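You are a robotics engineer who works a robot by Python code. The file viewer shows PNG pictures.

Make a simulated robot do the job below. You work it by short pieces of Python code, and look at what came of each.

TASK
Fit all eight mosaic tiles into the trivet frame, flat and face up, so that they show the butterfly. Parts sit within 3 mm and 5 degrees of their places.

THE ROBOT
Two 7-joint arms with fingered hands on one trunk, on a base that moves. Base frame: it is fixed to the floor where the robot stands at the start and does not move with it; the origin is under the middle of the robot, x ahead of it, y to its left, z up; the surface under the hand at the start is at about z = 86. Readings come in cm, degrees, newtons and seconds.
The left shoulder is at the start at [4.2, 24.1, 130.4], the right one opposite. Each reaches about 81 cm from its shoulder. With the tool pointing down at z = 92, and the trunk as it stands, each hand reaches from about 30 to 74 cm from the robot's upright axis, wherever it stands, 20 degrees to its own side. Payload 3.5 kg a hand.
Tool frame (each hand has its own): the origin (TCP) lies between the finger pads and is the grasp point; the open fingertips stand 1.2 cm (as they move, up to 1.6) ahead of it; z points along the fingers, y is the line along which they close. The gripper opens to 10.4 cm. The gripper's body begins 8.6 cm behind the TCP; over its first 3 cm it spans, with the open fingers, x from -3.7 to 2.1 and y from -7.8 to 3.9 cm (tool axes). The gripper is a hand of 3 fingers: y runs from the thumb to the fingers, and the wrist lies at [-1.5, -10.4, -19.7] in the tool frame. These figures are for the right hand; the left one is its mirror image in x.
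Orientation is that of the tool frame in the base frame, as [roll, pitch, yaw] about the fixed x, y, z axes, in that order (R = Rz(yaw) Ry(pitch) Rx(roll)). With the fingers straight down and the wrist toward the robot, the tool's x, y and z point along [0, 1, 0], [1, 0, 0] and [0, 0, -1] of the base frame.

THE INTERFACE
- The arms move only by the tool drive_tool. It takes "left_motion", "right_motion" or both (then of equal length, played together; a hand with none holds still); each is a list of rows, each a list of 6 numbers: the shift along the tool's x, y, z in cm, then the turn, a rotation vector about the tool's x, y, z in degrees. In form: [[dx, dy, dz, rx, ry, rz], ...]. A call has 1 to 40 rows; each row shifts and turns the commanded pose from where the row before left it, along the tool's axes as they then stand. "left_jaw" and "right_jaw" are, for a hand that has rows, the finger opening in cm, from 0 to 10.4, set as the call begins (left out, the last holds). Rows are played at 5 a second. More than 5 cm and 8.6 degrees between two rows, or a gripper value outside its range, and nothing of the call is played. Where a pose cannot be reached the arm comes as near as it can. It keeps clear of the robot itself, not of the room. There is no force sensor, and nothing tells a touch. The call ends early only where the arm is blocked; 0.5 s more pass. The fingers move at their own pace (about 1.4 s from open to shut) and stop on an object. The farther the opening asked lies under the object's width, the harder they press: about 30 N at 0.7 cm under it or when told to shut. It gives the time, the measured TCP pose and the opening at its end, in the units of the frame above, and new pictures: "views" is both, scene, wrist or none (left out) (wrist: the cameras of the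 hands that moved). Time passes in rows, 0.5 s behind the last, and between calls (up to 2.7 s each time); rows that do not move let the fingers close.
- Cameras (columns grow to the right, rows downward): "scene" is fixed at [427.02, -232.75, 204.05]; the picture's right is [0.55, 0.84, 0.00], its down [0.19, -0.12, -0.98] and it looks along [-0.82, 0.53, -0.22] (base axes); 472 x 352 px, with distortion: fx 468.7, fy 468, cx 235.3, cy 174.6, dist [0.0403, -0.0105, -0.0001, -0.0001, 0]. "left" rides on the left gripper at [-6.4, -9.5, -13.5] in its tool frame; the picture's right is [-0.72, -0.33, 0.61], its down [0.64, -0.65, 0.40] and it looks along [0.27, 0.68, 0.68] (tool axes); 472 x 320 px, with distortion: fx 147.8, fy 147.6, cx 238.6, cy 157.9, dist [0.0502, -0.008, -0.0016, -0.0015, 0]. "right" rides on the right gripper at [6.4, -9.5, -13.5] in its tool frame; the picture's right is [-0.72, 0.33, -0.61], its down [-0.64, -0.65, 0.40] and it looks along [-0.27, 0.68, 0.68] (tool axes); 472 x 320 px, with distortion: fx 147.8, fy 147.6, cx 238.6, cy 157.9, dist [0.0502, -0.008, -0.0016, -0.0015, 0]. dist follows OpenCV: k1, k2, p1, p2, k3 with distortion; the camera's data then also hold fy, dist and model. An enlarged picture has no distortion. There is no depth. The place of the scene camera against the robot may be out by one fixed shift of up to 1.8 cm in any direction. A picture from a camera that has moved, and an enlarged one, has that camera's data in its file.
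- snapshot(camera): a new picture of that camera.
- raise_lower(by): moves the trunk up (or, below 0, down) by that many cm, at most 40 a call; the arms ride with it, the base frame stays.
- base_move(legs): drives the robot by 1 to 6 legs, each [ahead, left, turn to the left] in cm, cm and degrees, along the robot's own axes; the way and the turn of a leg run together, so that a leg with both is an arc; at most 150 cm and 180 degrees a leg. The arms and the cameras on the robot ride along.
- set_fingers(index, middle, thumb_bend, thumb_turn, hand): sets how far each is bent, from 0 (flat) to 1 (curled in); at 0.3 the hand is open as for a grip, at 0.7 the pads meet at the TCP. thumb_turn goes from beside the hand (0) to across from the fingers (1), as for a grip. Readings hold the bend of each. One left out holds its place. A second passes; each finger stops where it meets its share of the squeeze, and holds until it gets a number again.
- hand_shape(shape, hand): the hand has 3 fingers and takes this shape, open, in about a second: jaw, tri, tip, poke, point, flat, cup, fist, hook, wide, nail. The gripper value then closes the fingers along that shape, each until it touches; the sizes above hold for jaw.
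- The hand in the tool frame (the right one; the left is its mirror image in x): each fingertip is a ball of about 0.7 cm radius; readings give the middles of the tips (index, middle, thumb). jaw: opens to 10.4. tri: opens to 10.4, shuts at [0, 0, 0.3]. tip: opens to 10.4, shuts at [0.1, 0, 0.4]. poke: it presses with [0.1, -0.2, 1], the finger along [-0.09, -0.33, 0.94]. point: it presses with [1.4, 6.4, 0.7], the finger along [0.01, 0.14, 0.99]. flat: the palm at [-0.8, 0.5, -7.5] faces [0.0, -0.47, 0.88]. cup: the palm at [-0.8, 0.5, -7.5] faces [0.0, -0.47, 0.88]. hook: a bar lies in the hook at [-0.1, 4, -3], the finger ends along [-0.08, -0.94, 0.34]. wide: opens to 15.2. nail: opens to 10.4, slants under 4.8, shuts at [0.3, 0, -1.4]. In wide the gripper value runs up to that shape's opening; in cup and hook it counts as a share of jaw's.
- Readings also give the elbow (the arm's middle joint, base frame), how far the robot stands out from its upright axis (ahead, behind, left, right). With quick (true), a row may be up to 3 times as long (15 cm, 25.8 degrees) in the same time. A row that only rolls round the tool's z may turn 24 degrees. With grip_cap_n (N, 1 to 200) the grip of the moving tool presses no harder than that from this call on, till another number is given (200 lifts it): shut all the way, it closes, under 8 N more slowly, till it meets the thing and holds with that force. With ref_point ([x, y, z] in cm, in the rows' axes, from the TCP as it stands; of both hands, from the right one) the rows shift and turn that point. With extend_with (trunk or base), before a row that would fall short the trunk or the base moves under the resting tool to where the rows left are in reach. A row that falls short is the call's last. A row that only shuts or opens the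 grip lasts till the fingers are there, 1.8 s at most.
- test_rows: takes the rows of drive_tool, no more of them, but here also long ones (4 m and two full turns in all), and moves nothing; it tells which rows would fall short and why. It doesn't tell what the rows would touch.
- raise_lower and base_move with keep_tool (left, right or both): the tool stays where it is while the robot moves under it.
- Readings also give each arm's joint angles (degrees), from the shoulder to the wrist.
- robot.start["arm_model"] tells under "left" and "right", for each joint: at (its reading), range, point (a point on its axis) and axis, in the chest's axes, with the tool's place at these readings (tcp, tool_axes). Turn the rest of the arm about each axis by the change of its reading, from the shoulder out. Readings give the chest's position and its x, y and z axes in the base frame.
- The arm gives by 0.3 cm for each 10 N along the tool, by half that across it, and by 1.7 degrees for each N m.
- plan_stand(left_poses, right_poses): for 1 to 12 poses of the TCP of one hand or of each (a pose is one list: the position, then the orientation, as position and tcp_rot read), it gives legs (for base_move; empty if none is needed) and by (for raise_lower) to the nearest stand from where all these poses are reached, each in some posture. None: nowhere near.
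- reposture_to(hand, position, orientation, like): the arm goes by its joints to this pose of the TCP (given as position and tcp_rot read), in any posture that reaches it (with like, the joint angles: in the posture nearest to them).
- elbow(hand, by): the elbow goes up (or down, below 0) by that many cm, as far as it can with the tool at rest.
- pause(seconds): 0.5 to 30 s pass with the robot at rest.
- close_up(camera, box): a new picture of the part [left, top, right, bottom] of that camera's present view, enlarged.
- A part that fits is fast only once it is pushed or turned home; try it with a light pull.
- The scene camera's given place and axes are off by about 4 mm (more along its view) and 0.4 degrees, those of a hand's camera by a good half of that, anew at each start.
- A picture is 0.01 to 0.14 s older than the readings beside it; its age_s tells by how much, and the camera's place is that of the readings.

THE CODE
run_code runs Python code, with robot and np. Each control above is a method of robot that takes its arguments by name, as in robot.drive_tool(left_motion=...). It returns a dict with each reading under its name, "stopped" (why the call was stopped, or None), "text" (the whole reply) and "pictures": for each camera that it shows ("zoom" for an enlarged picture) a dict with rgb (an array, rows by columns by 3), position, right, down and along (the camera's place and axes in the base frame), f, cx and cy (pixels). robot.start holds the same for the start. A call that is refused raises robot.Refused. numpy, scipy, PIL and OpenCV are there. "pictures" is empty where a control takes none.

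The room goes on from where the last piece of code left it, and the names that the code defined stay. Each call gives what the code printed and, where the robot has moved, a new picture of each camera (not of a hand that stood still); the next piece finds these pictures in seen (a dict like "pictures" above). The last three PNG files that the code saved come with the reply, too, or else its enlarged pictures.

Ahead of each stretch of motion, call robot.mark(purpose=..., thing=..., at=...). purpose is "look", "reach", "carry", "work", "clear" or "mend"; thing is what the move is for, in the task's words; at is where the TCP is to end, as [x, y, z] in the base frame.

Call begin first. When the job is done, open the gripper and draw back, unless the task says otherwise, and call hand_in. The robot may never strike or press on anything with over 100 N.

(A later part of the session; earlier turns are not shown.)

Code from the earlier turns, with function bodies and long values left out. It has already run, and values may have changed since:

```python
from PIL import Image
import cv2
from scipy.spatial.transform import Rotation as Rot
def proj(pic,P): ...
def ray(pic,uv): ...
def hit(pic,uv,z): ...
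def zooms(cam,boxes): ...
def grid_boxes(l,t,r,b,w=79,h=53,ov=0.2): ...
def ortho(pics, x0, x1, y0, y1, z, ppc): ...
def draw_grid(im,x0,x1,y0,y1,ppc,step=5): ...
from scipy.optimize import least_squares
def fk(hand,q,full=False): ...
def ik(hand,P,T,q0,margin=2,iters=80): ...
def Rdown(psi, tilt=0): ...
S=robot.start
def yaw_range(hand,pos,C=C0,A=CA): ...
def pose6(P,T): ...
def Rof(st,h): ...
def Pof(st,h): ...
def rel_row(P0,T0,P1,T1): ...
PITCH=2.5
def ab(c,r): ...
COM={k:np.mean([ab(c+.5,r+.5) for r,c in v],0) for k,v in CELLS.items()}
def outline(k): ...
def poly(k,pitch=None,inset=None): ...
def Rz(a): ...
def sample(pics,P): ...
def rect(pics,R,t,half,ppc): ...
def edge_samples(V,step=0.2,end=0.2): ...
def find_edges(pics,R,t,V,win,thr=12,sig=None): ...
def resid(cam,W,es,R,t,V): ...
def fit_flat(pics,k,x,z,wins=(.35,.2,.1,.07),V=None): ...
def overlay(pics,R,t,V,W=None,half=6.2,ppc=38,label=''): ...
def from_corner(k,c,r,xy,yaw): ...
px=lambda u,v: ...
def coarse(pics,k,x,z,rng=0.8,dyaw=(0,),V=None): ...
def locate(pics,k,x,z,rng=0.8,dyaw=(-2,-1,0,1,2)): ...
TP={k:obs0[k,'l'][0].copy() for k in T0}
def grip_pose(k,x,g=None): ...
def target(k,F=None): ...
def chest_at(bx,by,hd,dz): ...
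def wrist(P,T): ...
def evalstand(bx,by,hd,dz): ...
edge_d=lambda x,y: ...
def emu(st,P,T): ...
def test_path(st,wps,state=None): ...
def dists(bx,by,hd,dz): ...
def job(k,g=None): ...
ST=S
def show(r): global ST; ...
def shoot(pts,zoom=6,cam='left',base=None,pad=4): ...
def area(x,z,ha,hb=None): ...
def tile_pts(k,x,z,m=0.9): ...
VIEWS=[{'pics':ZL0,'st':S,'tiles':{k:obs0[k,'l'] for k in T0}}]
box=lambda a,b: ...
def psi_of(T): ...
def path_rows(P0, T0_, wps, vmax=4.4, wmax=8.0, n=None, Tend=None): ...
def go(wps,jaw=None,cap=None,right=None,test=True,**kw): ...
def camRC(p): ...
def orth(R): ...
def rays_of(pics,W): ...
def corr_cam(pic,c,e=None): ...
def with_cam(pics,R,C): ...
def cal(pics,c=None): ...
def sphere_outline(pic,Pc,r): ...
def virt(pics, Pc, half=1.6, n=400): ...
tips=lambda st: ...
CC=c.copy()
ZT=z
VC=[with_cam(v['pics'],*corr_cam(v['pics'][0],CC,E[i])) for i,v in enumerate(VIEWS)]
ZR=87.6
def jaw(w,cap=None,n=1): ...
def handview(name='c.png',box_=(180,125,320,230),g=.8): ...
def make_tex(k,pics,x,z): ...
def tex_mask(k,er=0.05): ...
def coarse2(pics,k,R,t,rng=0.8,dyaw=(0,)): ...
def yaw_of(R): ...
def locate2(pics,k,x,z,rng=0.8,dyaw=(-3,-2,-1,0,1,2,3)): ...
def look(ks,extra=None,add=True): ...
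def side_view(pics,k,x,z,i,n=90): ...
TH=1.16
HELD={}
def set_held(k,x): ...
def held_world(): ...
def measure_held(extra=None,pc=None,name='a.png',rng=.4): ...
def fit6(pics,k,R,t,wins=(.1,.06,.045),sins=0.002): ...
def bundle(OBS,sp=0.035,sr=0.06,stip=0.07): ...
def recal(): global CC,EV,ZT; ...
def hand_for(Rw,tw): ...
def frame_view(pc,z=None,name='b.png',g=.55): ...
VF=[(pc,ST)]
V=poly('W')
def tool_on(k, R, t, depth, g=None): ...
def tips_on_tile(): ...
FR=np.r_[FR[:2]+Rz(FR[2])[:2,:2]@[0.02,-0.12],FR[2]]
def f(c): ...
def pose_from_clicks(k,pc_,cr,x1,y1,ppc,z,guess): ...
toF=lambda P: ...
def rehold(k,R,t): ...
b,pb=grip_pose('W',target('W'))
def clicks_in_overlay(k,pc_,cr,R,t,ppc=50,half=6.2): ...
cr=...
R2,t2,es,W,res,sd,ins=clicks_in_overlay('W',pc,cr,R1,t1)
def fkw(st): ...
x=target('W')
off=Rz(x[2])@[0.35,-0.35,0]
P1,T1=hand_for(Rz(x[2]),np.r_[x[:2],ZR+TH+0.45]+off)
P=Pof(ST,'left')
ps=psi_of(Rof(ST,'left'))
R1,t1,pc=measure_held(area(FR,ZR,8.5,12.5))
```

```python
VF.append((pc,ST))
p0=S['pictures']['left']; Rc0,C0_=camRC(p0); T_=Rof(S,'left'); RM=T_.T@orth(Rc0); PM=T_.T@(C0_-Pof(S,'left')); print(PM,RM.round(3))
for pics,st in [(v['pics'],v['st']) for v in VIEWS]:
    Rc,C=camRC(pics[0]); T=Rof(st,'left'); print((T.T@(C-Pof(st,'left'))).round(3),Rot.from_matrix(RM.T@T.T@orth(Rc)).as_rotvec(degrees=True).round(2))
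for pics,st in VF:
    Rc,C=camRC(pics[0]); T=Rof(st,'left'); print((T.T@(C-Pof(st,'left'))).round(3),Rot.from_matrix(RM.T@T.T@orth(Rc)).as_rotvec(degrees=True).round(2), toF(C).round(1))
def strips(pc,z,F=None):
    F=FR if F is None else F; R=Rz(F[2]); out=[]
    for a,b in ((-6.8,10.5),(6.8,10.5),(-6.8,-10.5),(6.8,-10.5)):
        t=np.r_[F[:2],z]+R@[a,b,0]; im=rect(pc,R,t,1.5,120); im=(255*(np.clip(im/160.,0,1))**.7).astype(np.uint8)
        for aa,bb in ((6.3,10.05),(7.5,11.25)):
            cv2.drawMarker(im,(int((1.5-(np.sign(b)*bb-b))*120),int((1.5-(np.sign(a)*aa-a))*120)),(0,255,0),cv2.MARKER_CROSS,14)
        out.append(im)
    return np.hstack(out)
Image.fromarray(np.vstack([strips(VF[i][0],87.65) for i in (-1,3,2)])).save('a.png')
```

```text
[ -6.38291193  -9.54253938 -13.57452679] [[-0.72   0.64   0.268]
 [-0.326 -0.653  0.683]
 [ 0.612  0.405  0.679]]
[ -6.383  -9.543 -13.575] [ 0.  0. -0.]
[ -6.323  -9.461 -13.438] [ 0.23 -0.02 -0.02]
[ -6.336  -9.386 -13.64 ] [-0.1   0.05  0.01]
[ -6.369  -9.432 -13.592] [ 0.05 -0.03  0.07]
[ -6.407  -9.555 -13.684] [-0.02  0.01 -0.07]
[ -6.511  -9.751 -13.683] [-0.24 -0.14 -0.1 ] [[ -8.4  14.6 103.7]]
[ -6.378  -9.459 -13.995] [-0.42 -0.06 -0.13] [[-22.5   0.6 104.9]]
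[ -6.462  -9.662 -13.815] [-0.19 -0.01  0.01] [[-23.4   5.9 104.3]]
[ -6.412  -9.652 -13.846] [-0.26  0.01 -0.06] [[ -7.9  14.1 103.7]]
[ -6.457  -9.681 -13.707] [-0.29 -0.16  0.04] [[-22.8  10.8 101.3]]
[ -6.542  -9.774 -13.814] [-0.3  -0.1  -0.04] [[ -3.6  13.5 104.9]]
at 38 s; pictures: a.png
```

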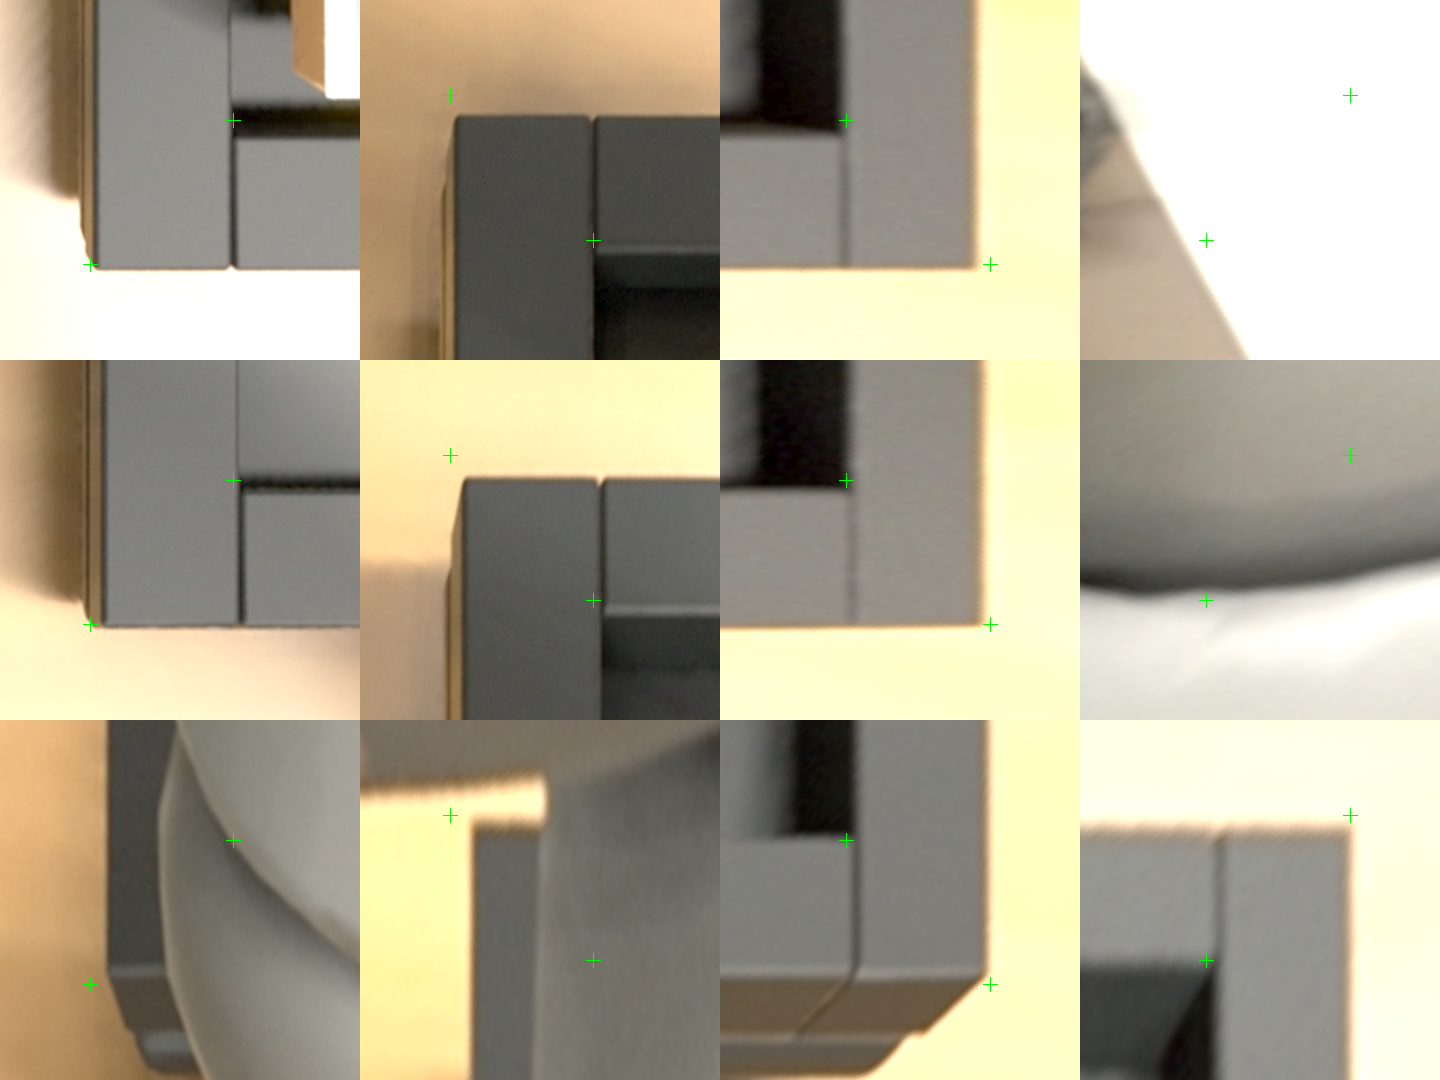

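```python
AI,BI,RW_=6.30,10.05,1.14
def gam(pics,g=.5): return [dict(p,rgb=(255*(p['rgb']/255.)**g).astype(np.float32)) for p in pics]
def fit_frame(pc,F,z,wins=(.3,.15,.08,.05),draw=None):
    R=Rz(F[2]); t=np.r_[F[:2],z]; cam=pc[0]['position']; pg=gam(pc); R0=R.copy()
    Vs=[box(AI+RW_-.012,BI+RW_-.012),box(AI+.015,BI+.015)]
    for w in wins:
        obs=[find_edges(pg,R,t,V,w,thr=th,sig=2.5) for V,th in zip(Vs,(14,7))]
        # the inner top edge is only trusted where the wall faces the camera or the view is steep
        cl=R.T@(cam-t); keep=(obs[1][0][:,4:6]@cl[:2]-np.abs(obs[1][0][:,4:6])@[AI,BI])<0
        obs[1]=(obs[1][0][keep],obs[1][1][keep])
        s=max(w/5,.02)
        def un(y): return Rot.from_rotvec(y[:3],degrees=True).as_matrix()@R,t+y[3:6]
        def f(y):
            R2,t2=un(y); r=np.concatenate([resid(cam,W,es,R2,t2,V) for (es,W),V in zip(obs,Vs)])/s
            return np.r_[np.sign(r)*np.sqrt(np.log1p(r*r))*.4,np.degrees(R2[:2,2])/.1,(t2[2]-z)/.15]
        r=least_squares(f,np.zeros(6),x_scale=[1,1,1,.1,.1,.1]); R,t=un(r.x)
    rs=[resid(cam,W,es,R,t,V) for (es,W),V in zip(obs,Vs)]
    info=[[ (int((np.abs(r_[es[:,0]==i])<.04).sum()),round(float(np.median(r_[(es[:,0]==i)&(np.abs(r_)<.04)])),3)) if ((es[:,0]==i)&(np.abs(r_)<.04)).any() else None for i in range(4)] for r_,(es,W) in zip(rs,obs)]
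    if draw:
        im=overlay(pc,R,t,[],np.vstack([o[1] for o in obs]),half=(8.5,12.5),ppc=56); Image.fromarray((255*(im/255.)**.6).astype(np.uint8)).save(draw)
    return R,t,info
FR=np.r_[FR[:2]+Rz(FR[2])[:2,:2]@[-.08,-.02],FR[2]]; ZR=87.65
for i,(p,st) in enumerate([(VC[1],0),(VC[2],0)]+VF):
    R,t,info=fit_frame(p,FR,ZR,draw='b.png' if i==len(VF)+1 else None); print(t.round(3),yaw_of(R).round(2),np.degrees(R[:2,2]).round(2),info)
RF,tF=R,t
def in_frame(k,R,t):
    d=RF.T@(t-tF); Rr=RF.T@R
    return np.r_[d[:2]-COM[k]*PITCH,d[2],yaw_of(Rr),np.degrees(Rr[:2,2])]
print('W against its place (up, left, top above rim, yaw, tilts):',in_frame('W',R1,t1).round(3))
```

```text
[65.489 45.199 87.629] 26.77 [-0.03  0.02] [[(100, 0.019), None, (73, -0.001), (69, 0.003)], [(93, -0.02), None, None, None]]
[65.457 45.22  87.642] 26.79 [-0.02  0.05] [[(75, 0.008), (73, 0.019), (110, -0.0), (37, -0.002)], [None, (61, -0.014), None, None]]
[65.484 45.188 87.572] 26.8 [-0.04 -0.07] [[(45, 0.009), (52, 0.001), (110, 0.001), (39, 0.007)], [(32, -0.025), None, None, (31, -0.024)]]
[65.63  45.244 87.749] 26.83 [-0.06  0.01] [[(42, 0.007), None, (62, -0.001), (73, 0.001)], [(12, -0.038), (4, -0.001), None, (62, -0.001)]]
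[65.647 45.156 87.642] 26.69 [-0.01 -0.01] [[(32, 0.011), (73, 0.0), (74, 0.001), (73, 0.005)], [(17, -0.035), (1, 0.026), None, (62, -0.009)]]
[65.508 45.149 87.647] 26.82 [-0.06 -0.  ] [[(63, 0.008), (55, 0.001), (93, 0.001), (35, 0.007)], [(52, -0.022), None, None, (28, -0.024)]]
[65.629 45.159 87.524] 26.8 [-0.09 -0.03] [[(24, 0.007), (73, -0.0), (77, 0.0), (57, 0.006)], [(5, 0.021), None, None, (47, -0.019)]]
[65.471 45.207 87.668] 26.83 [-0.02 -0.06] [[(55, 0.012), (49, 0.003), (110, 0.0), (43, 0.007)], [(49, -0.017), None, (97, 0.001), (35, -0.025)]]
W against its place (up, left, top above rim, yaw, tilts): [ 0.479 -0.297  1.614  0.052  0.237 -0.657]
at 38 s; pictures: b.png
```

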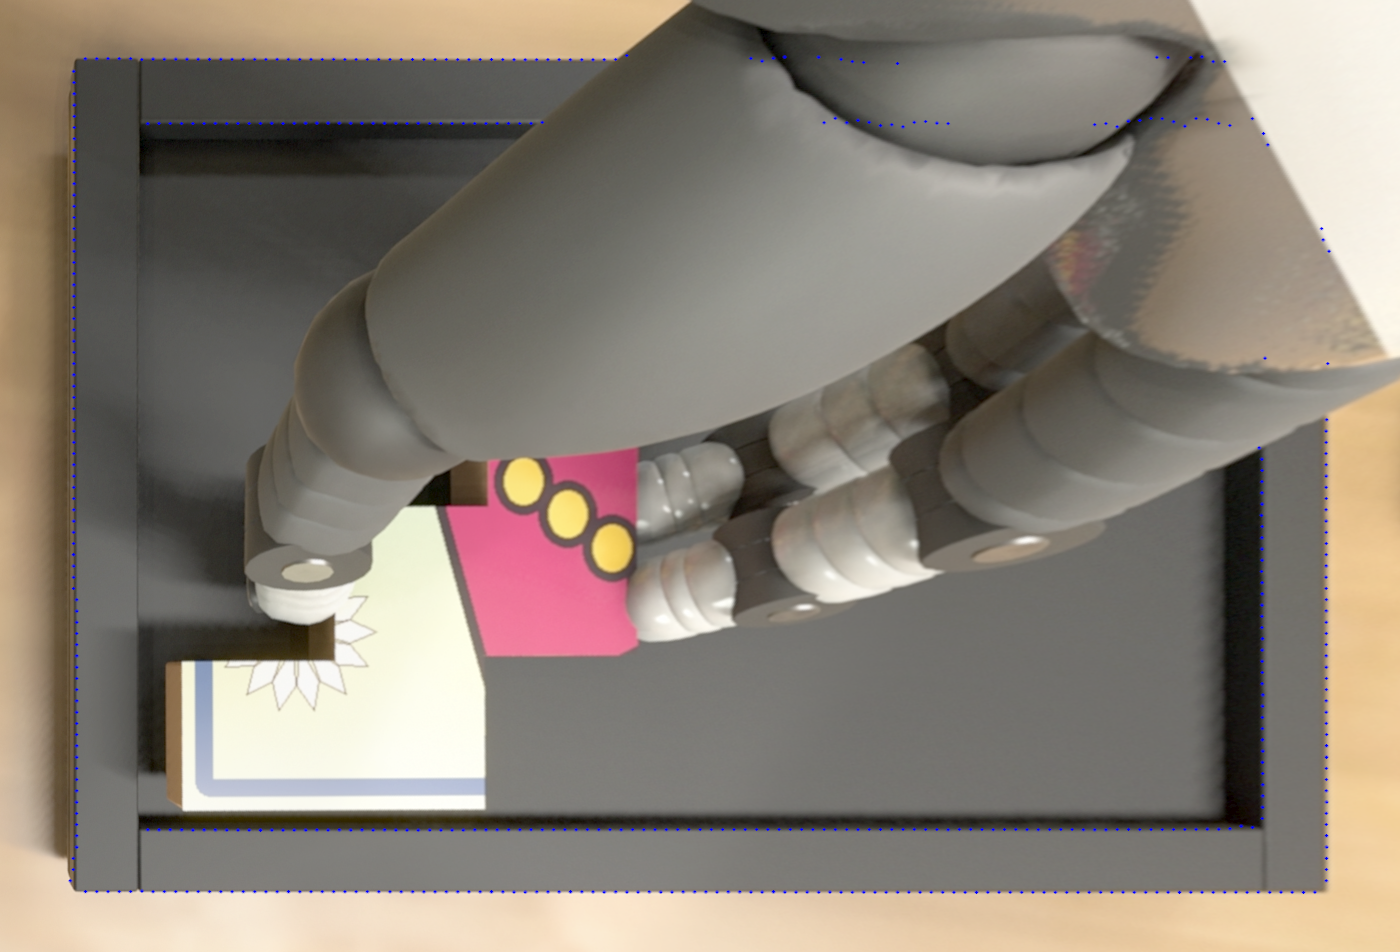

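```python
FR=np.array([65.53,45.19,26.8]); ZR=87.63; DEP=0.51
MOUNT_R=orth(np.array([[-0.72,0.64,0.268],[-0.326,-0.653,0.683],[0.612,0.405,0.679]])); MOUNT_P=np.array([-6.38,-9.48,-13.56])
def tool_of(pc):
    Rc,C=camRC(pc[0]); Rn=orth(Rc)@Rot.from_rotvec(CC[:3],degrees=True).as_matrix().T; Cn=C-Rn@CC[3:]
    T=Rn@MOUNT_R.T; return Cn-T@MOUNT_P,T
TOOL=tool_of(pc)
def rehold(k,R,t,pc_=None):
    P,T=tool_of(pc_) if pc_ is not None else (Pof(ST,'left'),Rof(ST,'left')); HELD.update(k=k,R=T.T@R,t=T.T@(t-P))
def measure_held(extra=None,pc=None,name='a.png',rng=.4,wins=(.15,.1,.06,.045)):
    global TOOL
    k=HELD['k']; R,t=held_world()
    if pc is None: pc=cal(shoot(np.vstack([tile_pts(k,np.r_[t[:2],yaw_of(R)],t[2])]+([extra] if extra is not None else []))))
    P,T=TOOL=tool_of(pc); R,t=T@HELD['R'],P+T@HELD['t']
    sc,R1,t1=coarse2(pc,k,R,t,rng,(-2,-1,0,1,2))
    R1,t1,es,W,res,sd,ins=fit6(pc,k,R1,t1,wins=wins)
    print('held',k,'t',t1.round(3),'yaw',round(yaw_of(R1),2),'normal',np.degrees(R1[:2,2]).round(2),'| slip (tool)',(T.T@(t1-t)).round(3),Rot.from_matrix(R.T@R1).as_rotvec(degrees=True).round(2),'| res',round(res,4),'n',len(es),'sd',sd[:6].round(3),'score',round(sc,2))
    HELD.update(R=T.T@R1,t=T.T@(t1-P))
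    if name: Image.fromarray(overlay(pc,R1,t1,poly(k),W,ppc=50,label=k)).save(name)
    return R1,t1,pc
def tips_on_tile(): print('  tips in tile frame',((np.array(ST['left_fingertips'])-HELD['t'])@HELD['R']).round(2).tolist())
rehold('W',R1,t1,pc)
def tile_goal(k,da,db,top,dyaw=0):
    return RF@Rz(dyaw), tF+RF@np.r_[COM[k]*PITCH+[da,db],top]
def servo(goals,steps=None,jaw=None):
    # goals: tile poses in the last picture's world; moves the tool so the held tile goes through them
    P,T=TOOL; rows=[]
    for i,(Rd,td) in enumerate(goals):
        P1,T1=hand_for(Rd,td); n=steps[i] if steps else max(1,int(np.ceil(np.linalg.norm(P1-P)/0.35)))
        rv=Rot.from_matrix(T.T@T1).as_rotvec(); Pa,Ta=P,T
        for j in range(1,n+1):
            Pb=P+(P1-P)*j/n; Tb=T@Rot.from_rotvec(rv*j/n).as_matrix(); rows.append(rel_row(Pa,Ta,Pb,Tb)); Pa,Ta=Pb,Tb
        P,T=P1,T1
    a={'left_motion':rows}
    if jaw is not None: a['left_jaw']=jaw
    r=robot.drive_tool(**a); print(len(rows),'rows',np.sum(rows,0).round(2),end=' '); show(r)
def check(draw=None):
    global RF,tF,R1,t1,pc
    R1,t1,pc=measure_held(area(FR,ZR,8.5,12.5)); RF,tF,info=fit_frame(pc,FR,ZR,draw=draw)
    print('frame',tF.round(3),yaw_of(RF).round(2),info[0]); e=in_frame(HELD['k'],R1,t1)
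    print('>>',HELD['k'],'up %.3f left %.3f top %.3f yaw %.2f tilt %.2f %.2f'%tuple(e)); return e
servo([tile_goal('W',.12,-.12,1.4),tile_goal('W',.06,-.06,.98)])
e=check(); tips_on_tile(); handview()
```

```text
4 rows [-0.18 -0.23  0.73 -0.61  0.22  0.26] t 39.6 stopped None | L [61.48, 48.46, 88.72] [-178.3, 19.2, 29.2] w 4.37 tips [[-0.53, 2.67, 0.4], [1.15, 2.81, 0.33], [0.02, -3.18, 0.3]] 
  q [10.6, 57.1, -5.4, 34.6, 106.3, -78.9, -83.1] elbow [40.26, 51.47, 119.37] base [7.94, 13.2, -30.4]
held W t [60.328 48.907 88.59 ] yaw 26.89 normal [-0.41  0.07] | slip (tool) [ 0.008 -0.001  0.019] [-0.22 -0.18  0.11] | res 0.0035 n 102 sd [0.218 0.178 0.069 0.004 0.008 0.02 ] score 0.66
frame [65.541 45.146 87.566] 26.74 [(55, 0.01), (48, 0.003), (110, 0.001), (42, 0.008)]
>> W up 0.037 left -0.045 top 1.022 yaw 0.15 tilt -0.32 0.28
  tips in tile frame [[0.26, -3.7, -0.26], [1.87, -3.78, -0.75], [0.64, 2.16, -0.15]]
at 40 s; pictures: scene, left, a.png, c.png
```

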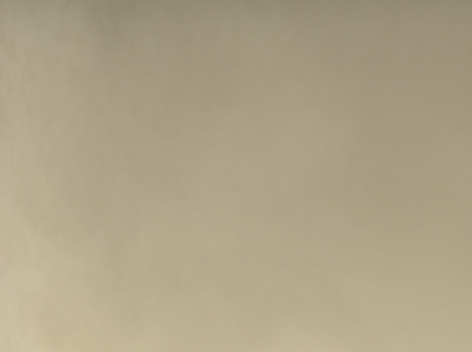

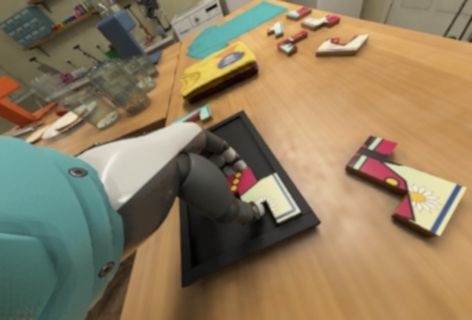

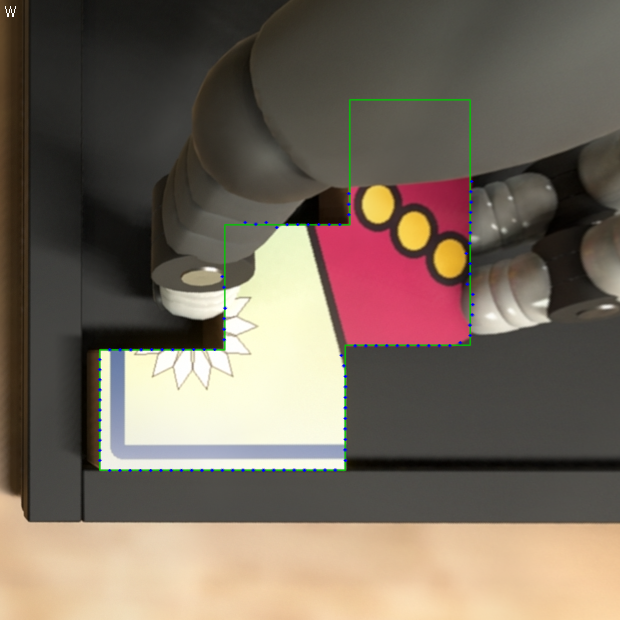

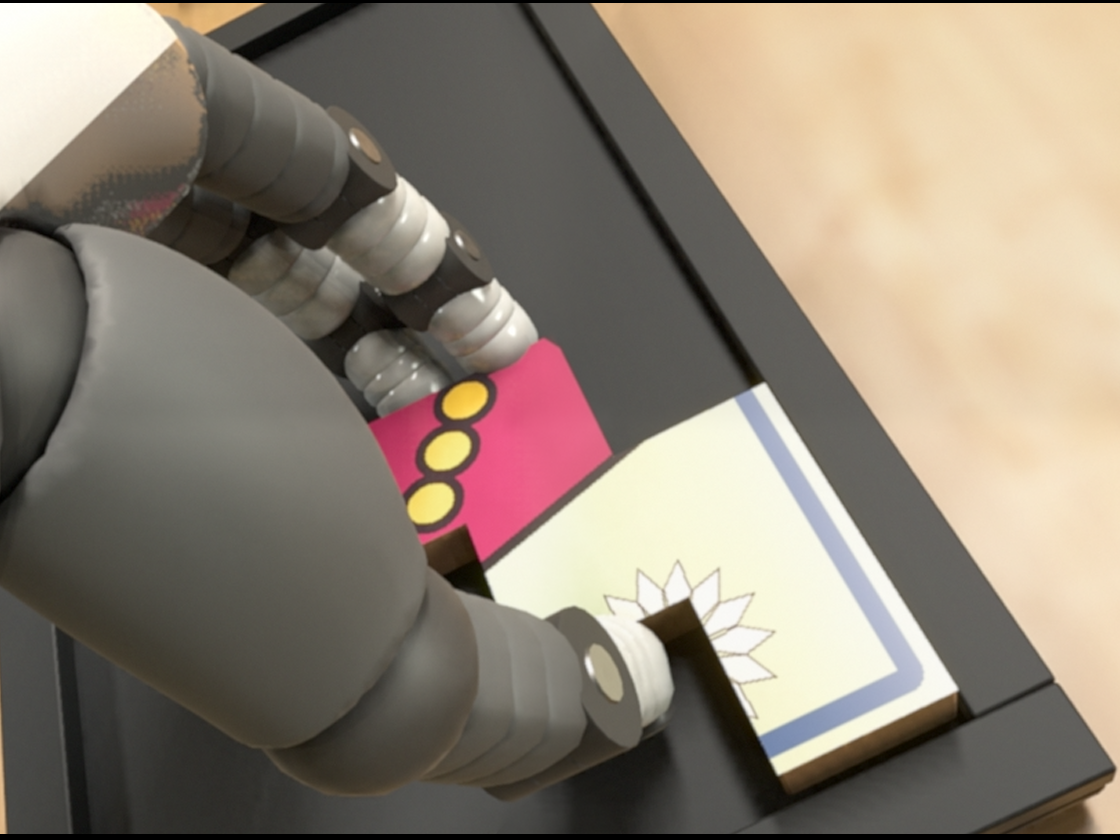

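```python
servo([tile_goal('W',-.05,.05,.74)],steps=[2])
e=check(); tips_on_tile(); handview()
```

```text
2 rows [ 0.02 -0.09  0.31  0.33 -0.31  0.06] t 40.2 stopped None | L [61.5, 48.47, 88.72] [-178.3, 19.3, 28.7] w 4.39 tips [[-0.53, 2.67, 0.4], [1.15, 2.81, 0.33], [0.02, -3.18, 0.3]] 
  q [12.2, 56.8, -6.1, 32.7, 105.7, -79.6, -84.2] elbow [40.75, 51.44, 119.47] base [7.94, 13.2, -30.4]
held W t [60.331 48.959 88.723] yaw 26.47 normal [-1.52 -0.32] | slip (tool) [-0.005 -0.014 -0.001] [-0.07 -1.15 -0.01] | res 0.0034 n 103 sd [0.215 0.178 0.066 0.004 0.008 0.02 ] score 0.63
frame [65.527 45.196 87.762] 26.69 [(58, 0.01), (47, 0.004), (110, 0.002), (42, 0.008)]
>> W up 0.049 left -0.054 top 0.960 yaw -0.22 tilt -1.48 0.41
  tips in tile frame [[0.26, -3.72, -0.27], [1.86, -3.79, -0.8], [0.64, 2.15, -0.16]]
at 40 s; pictures: scene, a.png, c.png
```

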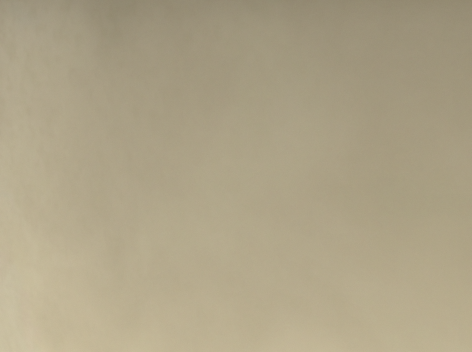

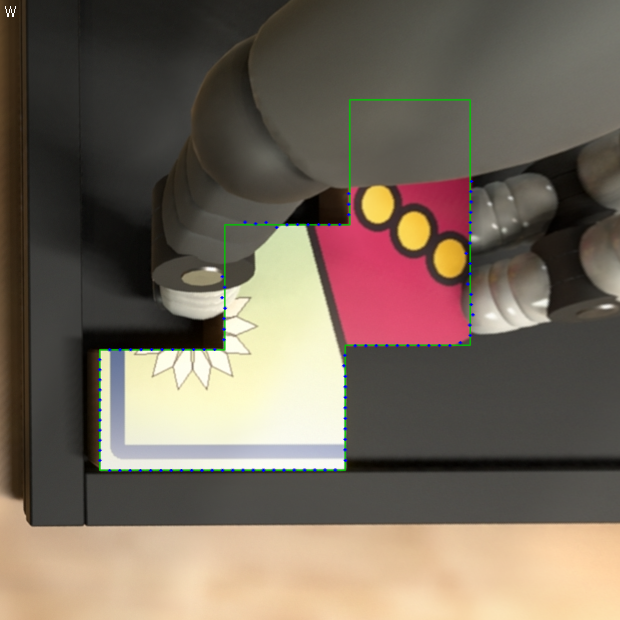

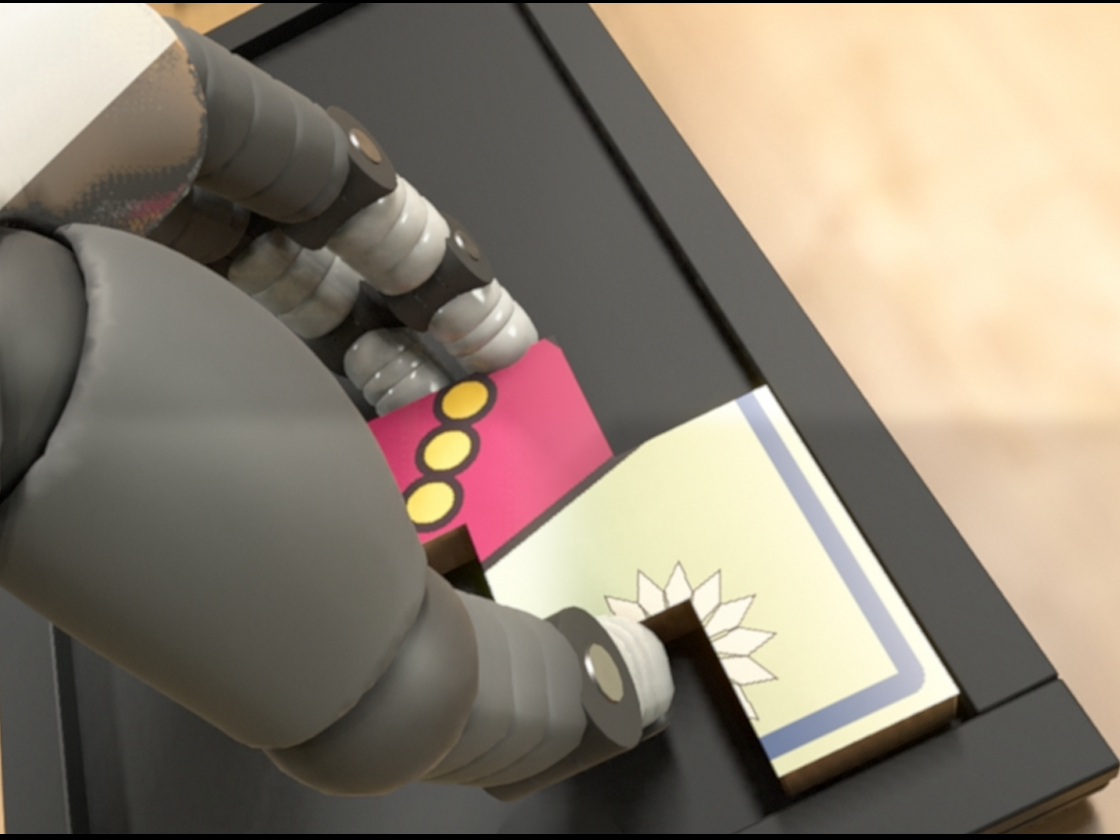

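```python
def shift(d,n=1,jaw=None):
    # plain shift in the base frame
    T=Rof(ST,'left'); a={'left_motion':[[float(v) for v in T.T@np.array(d)/n]+[0,0,0]]*n}
    if jaw is not None: a['left_jaw']=float(jaw)
    r=robot.drive_tool(**a); show(r)
shift([0,0,.24]); e=check()
if abs(e[0])<.1 and abs(e[1])<.1:
    robot.mark(purpose='clear',thing='mosaic tile (W-shaped, lower left corner)',at=[float(v) for v in Pof(ST,'left')])
    jaw(5.7); e=check(); tips_on_tile(); handview()
```

```text
t 40.9 stopped None | L [61.43, 48.51, 88.58] [-177.9, 19.3, 28.8] w 4.38 tips [[-0.53, 2.67, 0.4], [1.08, 2.89, 0.23], [0.02, -3.18, 0.3]] 
  q [10.8, 57.1, -5.6, 34.5, 106.0, -79.2, -83.2] elbow [40.39, 51.22, 119.56] base [7.94, 13.2, -30.4]
held W t [60.172 49.078 88.677] yaw 26.48 normal [-0.61 -0.09] | slip (tool) [0.007 0.01  0.002] [ 0.05  0.78 -0.06] | res 0.0036 n 102 sd [0.216 0.179 0.068 0.004 0.008 0.02 ] score 0.66
frame [65.498 45.322 87.671] 26.9 [(51, 0.007), (46, 0.005), (110, -0.001), (41, 0.01)]
>> W up -0.050 left 0.007 top 1.015 yaw -0.42 tilt -0.60 0.10
t 42.2 stopped None | L [61.37, 48.46, 88.81] [-177.9, 19.3, 28.8] w 5.8 tips [[-0.57, 3.43, 0.4], [1.12, 3.7, 0.37], [0.03, -3.68, 0.28]] 
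  q [10.8, 57.2, -5.6, 34.6, 106.0, -79.3, -83.1] elbow [40.19, 51.65, 119.35] base [7.94, 13.2, -30.4]
held W t [60.117 49.125 88.435] yaw 26.73 normal [ 0.31 -0.14] | slip (tool) [ 0.152 -0.03   0.35 ] [0.35 0.92 0.32] | res 0.0037 n 101 sd [0.2   0.166 0.067 0.004 0.008 0.021] score 0.48
frame [65.446 45.271 87.715] 26.83 [(55, 0.01), (49, 0.003), (110, -0.001), (41, 0.008)]
>> W up -0.015 left 0.094 top 0.722 yaw -0.10 tilt 0.27 -0.25
  tips in tile frame [[0.2, -4.51, 0.14], [1.81, -4.73, -0.39], [0.63, 2.61, 0.26]]
at 42 s; pictures: scene, left, a.png, c.png
```

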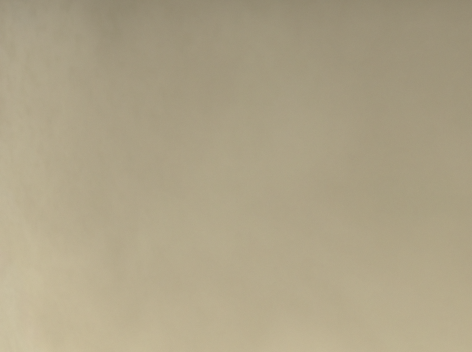

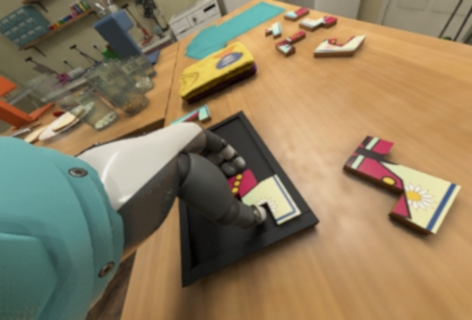

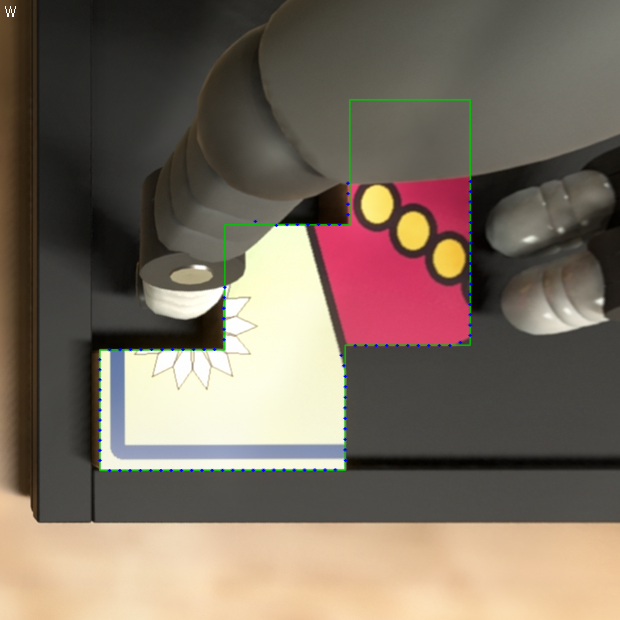

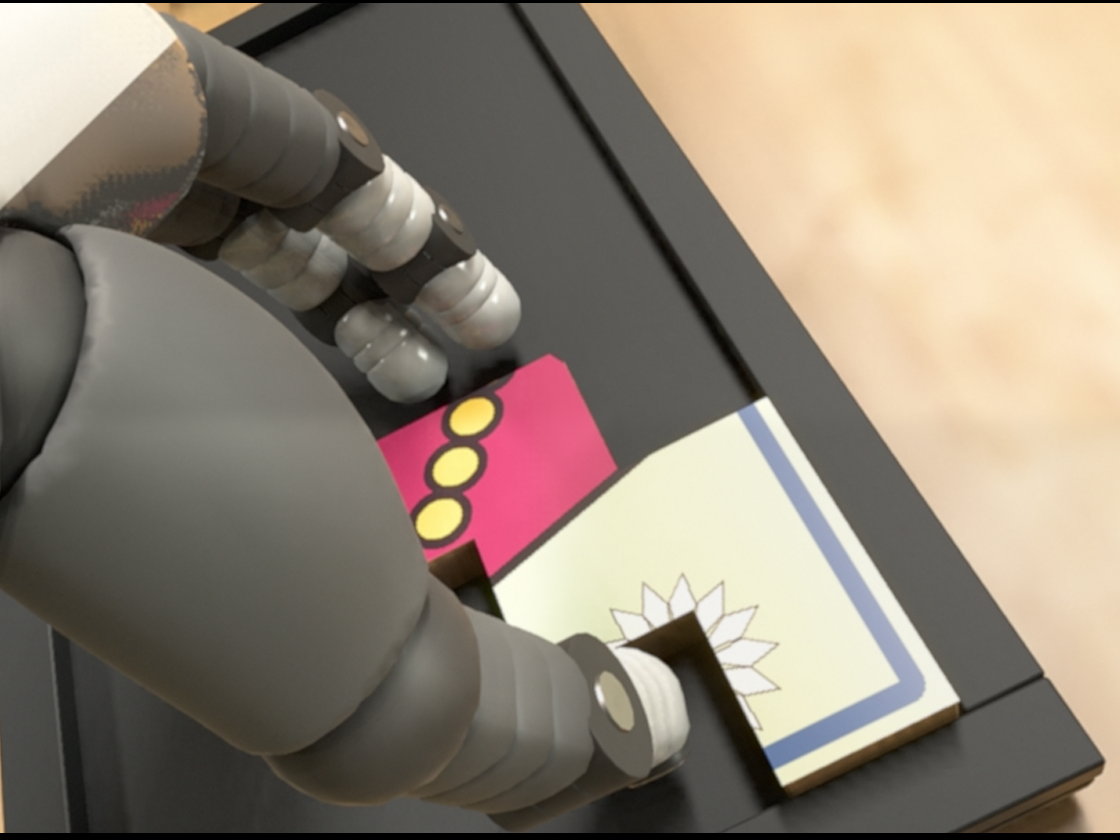

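```python
PLACED={'W':e[[0,1,3]].copy()}; ZTOP=0.70
xy,ps=grip_pose('U',TP['U']); P=Pof(ST,'left'); p0=psi_of(Rof(ST,'left'))
w=[(P+[0,0,2.5],p0),((55,38,93),-52),(np.r_[xy,90.0],ps)]
j=job('U'); print(test_path(None,w+j[1:3]+[((j[2][0]+j[3][0])/2,40)]+j[3:],ST))
robot.mark(purpose='reach',thing='mosaic tile (U-shaped, bottom edge)',at=[float(xy[0]),float(xy[1]),87.35])
r=go(w,jaw=8.4)
def hover_look(k,others=''):
    global TOOL
    o,pc_=look(k+others); TOOL=tool_of(pc_); x=o[k]
    R,t=fit6(pc_,k,Rz(x[2]),np.r_[x[:2],ZT])[:2]; print('6dof',t.round(3),yaw_of(R).round(2),np.degrees(R[:2,2]).round(2))
    # keep it flat, at the height that this picture gives
    x=fit_flat(pc_,k,np.r_[t[:2],x[2]],t[2],wins=(.08,.05))[0]
    R,t=Rz(x[2]),np.r_[x[:2],t[2]]; rehold(k,R,t,pc_); tips_on_tile(); return R,t
Rk,tk=hover_look('U'); handview()
```

```text
every row is in reach
11 rows t 44.8 stopped None | L [45.13, 16.91, 90.21] [-179.8, 0.2, 54.8] w 8.61 tips [[-0.63, 4.82, 0.4], [1.19, 5.03, 0.45], [-0.01, -5.01, 0.31]] 
  q [-22.8, 21.9, -12.7, 128.3, 1.8, -63.0, 20.5] elbow [20.15, 46.42, 108.94] base [7.94, 13.2, -30.4]
U [  45.13   17.16 -125.74] moved [-0.01  0.04  0.02] n 122 res 0.004 score 0.8
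6dof [45.167 17.162 87.191] -125.77 [-0.19 -0.11]
  tips in tile frame [[0.74, 4.98, 2.48], [-1.08, 5.18, 2.43], [0.19, -4.85, 2.59]]
at 45 s; pictures: scene, left, a.png, c.png
```

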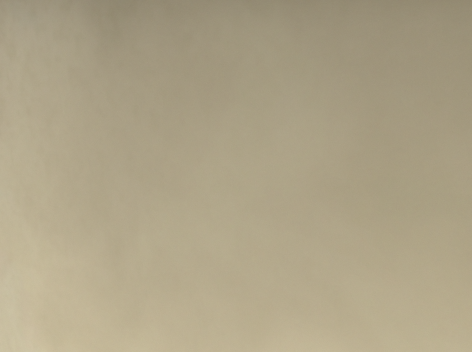

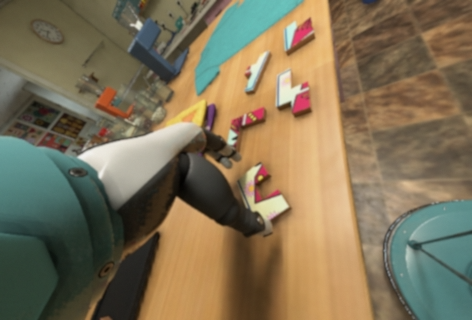

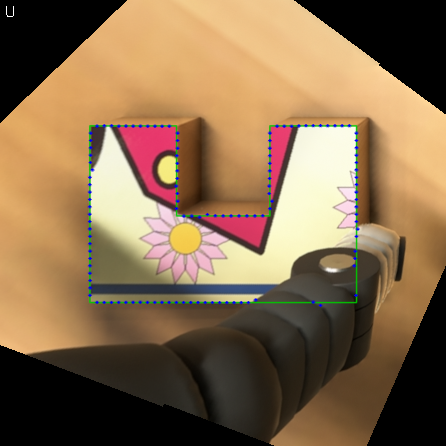

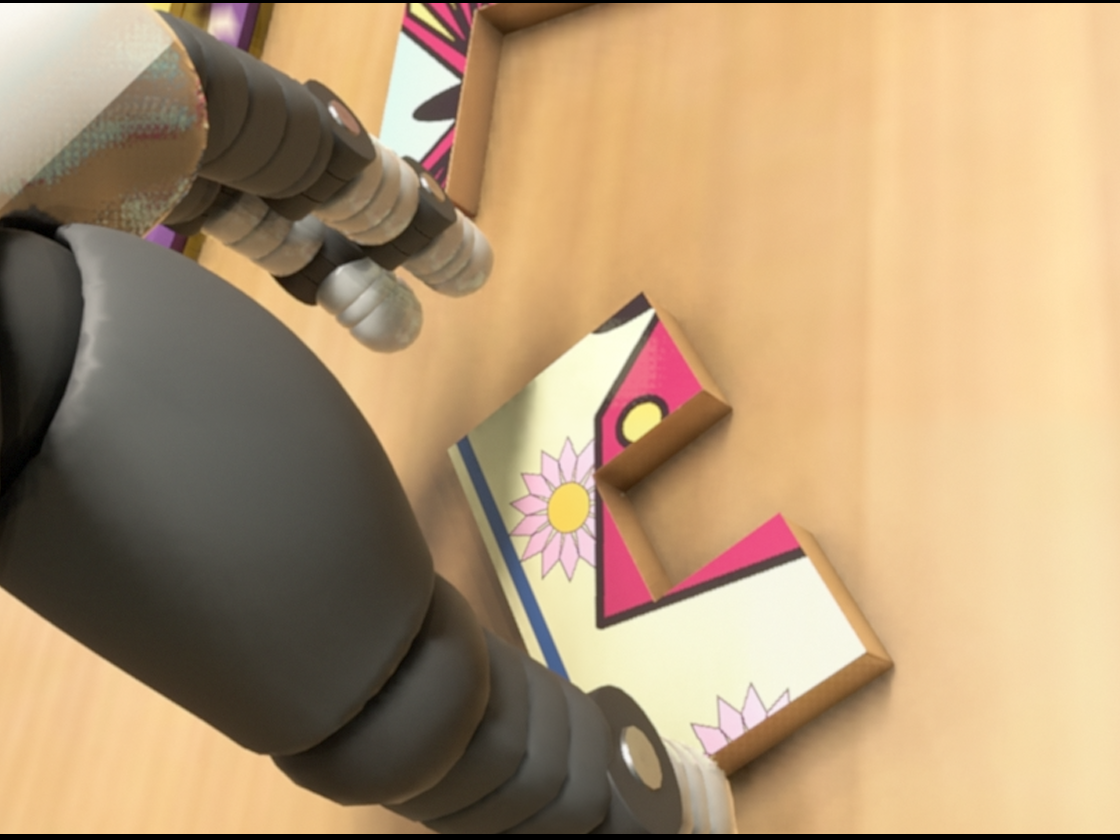

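```python
def move_tool(P1,T1,fr=(.3,.62,.87,1.0),lat=None):
    # from the last picture's tool pose to P1,T1; sideways part and turn are done first
    P,T=TOOL; rows=[]; rv=Rot.from_matrix(T.T@T1).as_rotvec(); Pa,Ta=P,T
    lat=lat or [min(1,f*1.7) for f in fr]
    for f,l in zip(fr,lat):
        Pb=P+(P1-P)*np.array([l,l,f]); Tb=T@Rot.from_rotvec(rv*l).as_matrix(); rows.append(rel_row(Pa,Ta,Pb,Tb)); Pa,Ta=Pb,Tb
    r=robot.drive_tool(left_motion=rows); print(np.sum(rows,0).round(2),end=' '); show(r)
def descend(k,R,t,depth=0.11,dy=0.05):
    P1,T1=tool_on(k,R,t,depth); P1=P1+T1[:,1]*dy
    move_tool(P1,T1); HELD.update(k=k,R=T1.T@R,t=T1.T@(t-P1))
    out=measure_held(); tips_on_tile(); return out
R1,t1,pc=descend('U',Rk,tk)
```

```text
[ 0.15 -0.1   2.78 -0.11  0.07  0.42] t 45.9 stopped None | L [45.28, 17.25, 87.28] [-179.9, 0.3, 54.2] w 8.61 tips [[-0.63, 4.82, 0.4], [1.19, 5.03, 0.45], [-0.01, -5.01, 0.31]] 
  q [-23.2, 21.8, -13.1, 122.7, 1.7, -56.9, 20.0] elbow [20.38, 46.49, 108.85] base [7.94, 13.2, -30.4]
held U t [45.157 17.049 87.111] yaw -125.67 normal [-0.25 -0.13] | slip (tool) [-0.139 -0.006 -0.028] [0.18 0.51 0.23] | res 0.0051 n 102 sd [0.127 0.128 0.057 0.017 0.003 0.023] score 0.72
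  tips in tile frame [[0.51, 4.87, -0.33], [-1.31, 5.09, -0.4], [-0.15, -4.95, -0.21]]
at 46 s; pictures: scene, left, a.png
```

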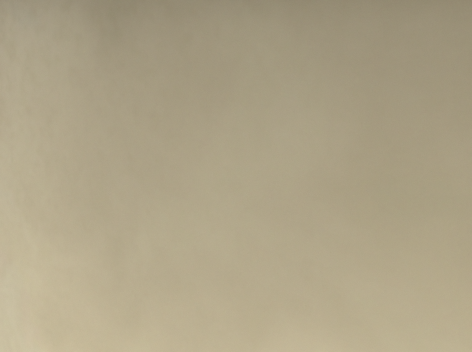

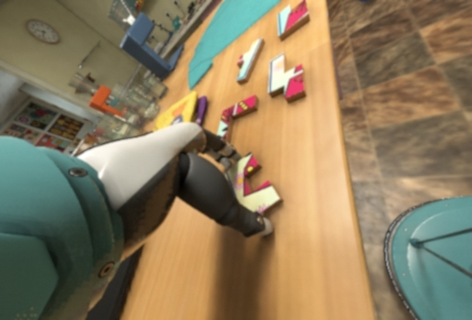

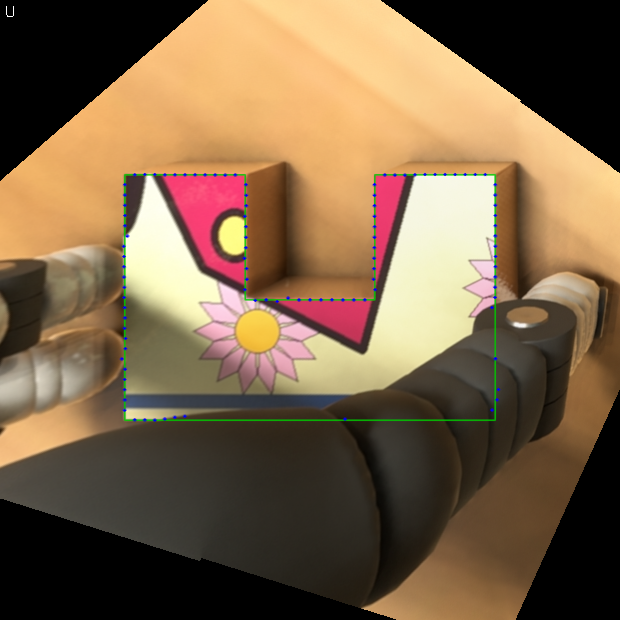

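```python
jaw(0,10); R1,t1,pc=measure_held(); tips_on_tile()
```

```text
t 47.4 stopped None | L [45.26, 17.26, 87.27] [-179.9, 0.3, 54.2] w 7.02 tips [[-0.59, 4.11, 0.34], [1.11, 4.08, 0.33], [0.02, -4.3, 0.35]] 
  q [-23.2, 21.8, -13.1, 122.7, 1.6, -56.9, 20.0] elbow [20.38, 46.49, 108.85] base [7.94, 13.2, -30.4]
held U t [45.066 17.11  87.115] yaw -125.3 normal [-0.33 -0.23] | slip (tool) [-0.003 -0.094 -0.016] [0.03 0.12 0.34] | res 0.0047 n 105 sd [0.116 0.128 0.054 0.016 0.003 0.022] score 0.71
  tips in tile frame [[0.49, 4.25, -0.28], [-1.21, 4.24, -0.29], [-0.2, -4.15, -0.27]]
at 47 s; pictures: scene, left, a.png
```

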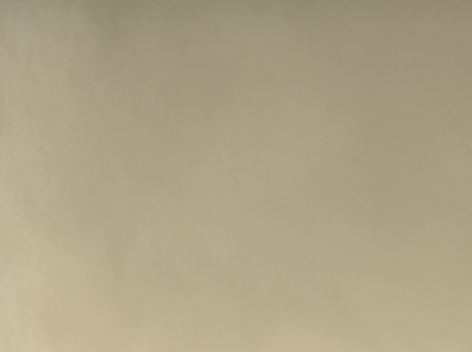

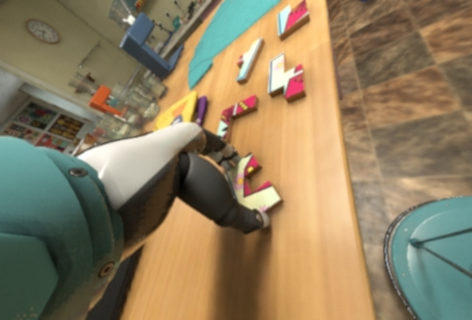

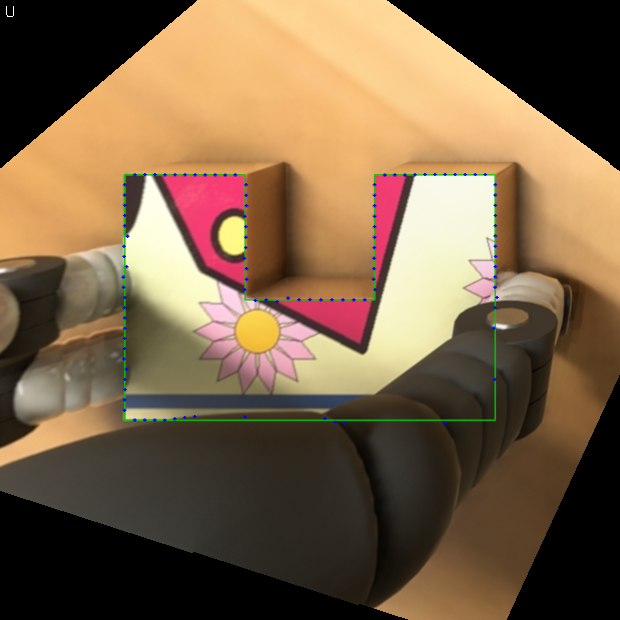

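```python
b,pb=grip_pose('U',target('U'))
robot.mark(purpose='carry',thing='mosaic tile (U-shaped, bottom edge)',at=[float(b[0]),float(b[1]),88.4])
P=Pof(ST,'left'); p0=psi_of(Rof(ST,'left'))
r=go([(P+[0.2,0.2,1.2],p0+4),((49.5,22,89.3),5),((57,31.5,89.8),75)],vmax=3)
R1,t1,pc=measure_held(); tips_on_tile()
```

```text
16 rows t 51.1 stopped None | L [57.0, 31.5, 89.77] [-179.9, 0.5, 164.7] w 7.01 tips [[-0.59, 4.11, 0.34], [1.11, 4.08, 0.33], [0.02, -4.3, 0.35]] 
  q [2.7, 7.7, 4.3, 103.0, -30.2, -108.2, 91.6] elbow [27.9, 34.44, 105.75] base [7.94, 13.2, -30.4]
held U t [57.163 31.198 89.736] yaw -14.73 normal [-0.39  0.47] | slip (tool) [-0.01  -0.033 -0.037] [-0.43 -0.82  0.13] | res 0.0066 n 101 sd [0.129 0.157 0.065 0.004 0.017 0.023] score 0.57
  tips in tile frame [[0.49, 4.29, -0.3], [-1.21, 4.28, -0.28], [-0.22, -4.11, -0.34]]
at 51 s; pictures: scene, left, a.png
```

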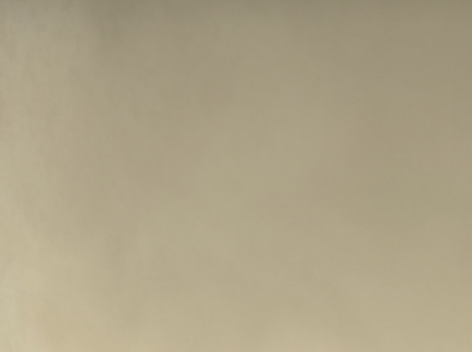

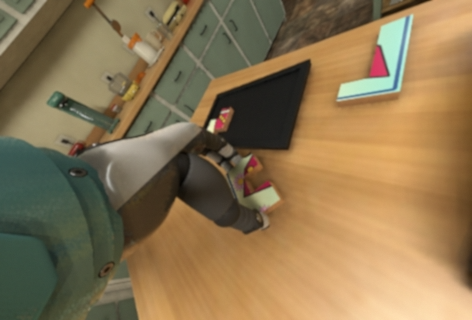

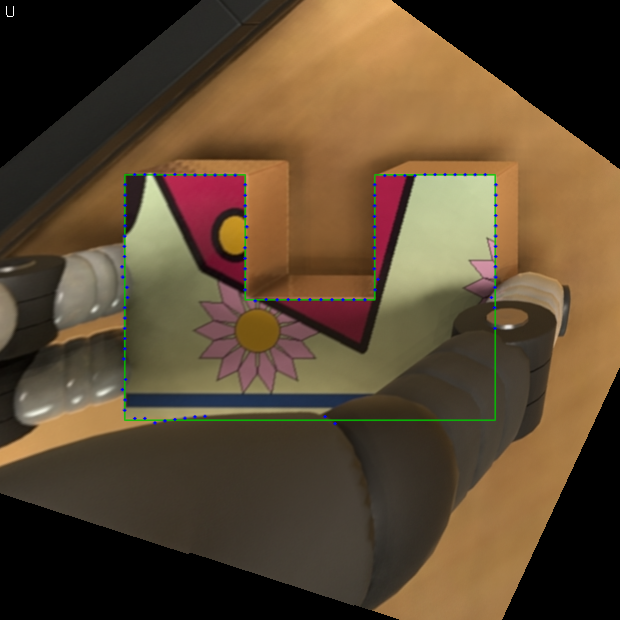

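```python
def hover_pose(k,top,da=0,db=0):
    x=target(k); return hand_for(Rz(x[2]),np.r_[x[:2],ZR+top]+Rz(x[2])@[da,db,0])
P1,T1=hover_pose('U',1.6,0.15,0)
r=go([(P1+[-1.2,-1.5,.4],psi_of(T1)-8),(P1,psi_of(T1))],Tend=T1,vmax=3)
e=check(draw='b.png'); tips_on_tile()
```

```text
7 rows t 52.8 stopped None | L [63.58, 40.14, 89.43] [179.7, -0.4, -153.9] w 7.0 tips [[-0.59, 4.11, 0.34], [1.11, 4.08, 0.33], [0.02, -4.3, 0.35]] 
  q [25.4, 12.9, 23.0, 68.4, -32.2, -112.1, 112.2] elbow [39.25, 32.32, 109.41] base [7.94, 13.2, -30.4]
held U t [63.792 40.288 89.153] yaw 26.43 normal [ 0.82 -1.91] | slip (tool) [0.057 0.156 0.265] [ 1.87 -0.34 -0.39] | res 0.0139 n 109 sd [0.15  0.165 0.065 0.016 0.011 0.026] score 0.68
frame [65.711 45.116 87.75 ] 26.86 [(110, 0.003), (57, 0.016), (26, -0.005), (70, 0.0)]
>> U up 0.108 left 0.314 top 1.417 yaw -0.43 tilt -0.07 -1.91
  tips in tile frame [[0.52, 4.13, -0.17], [-1.18, 4.11, -0.14], [-0.14, -4.27, 0.07]]
at 53 s; pictures: scene, left, a.png, b.png
```

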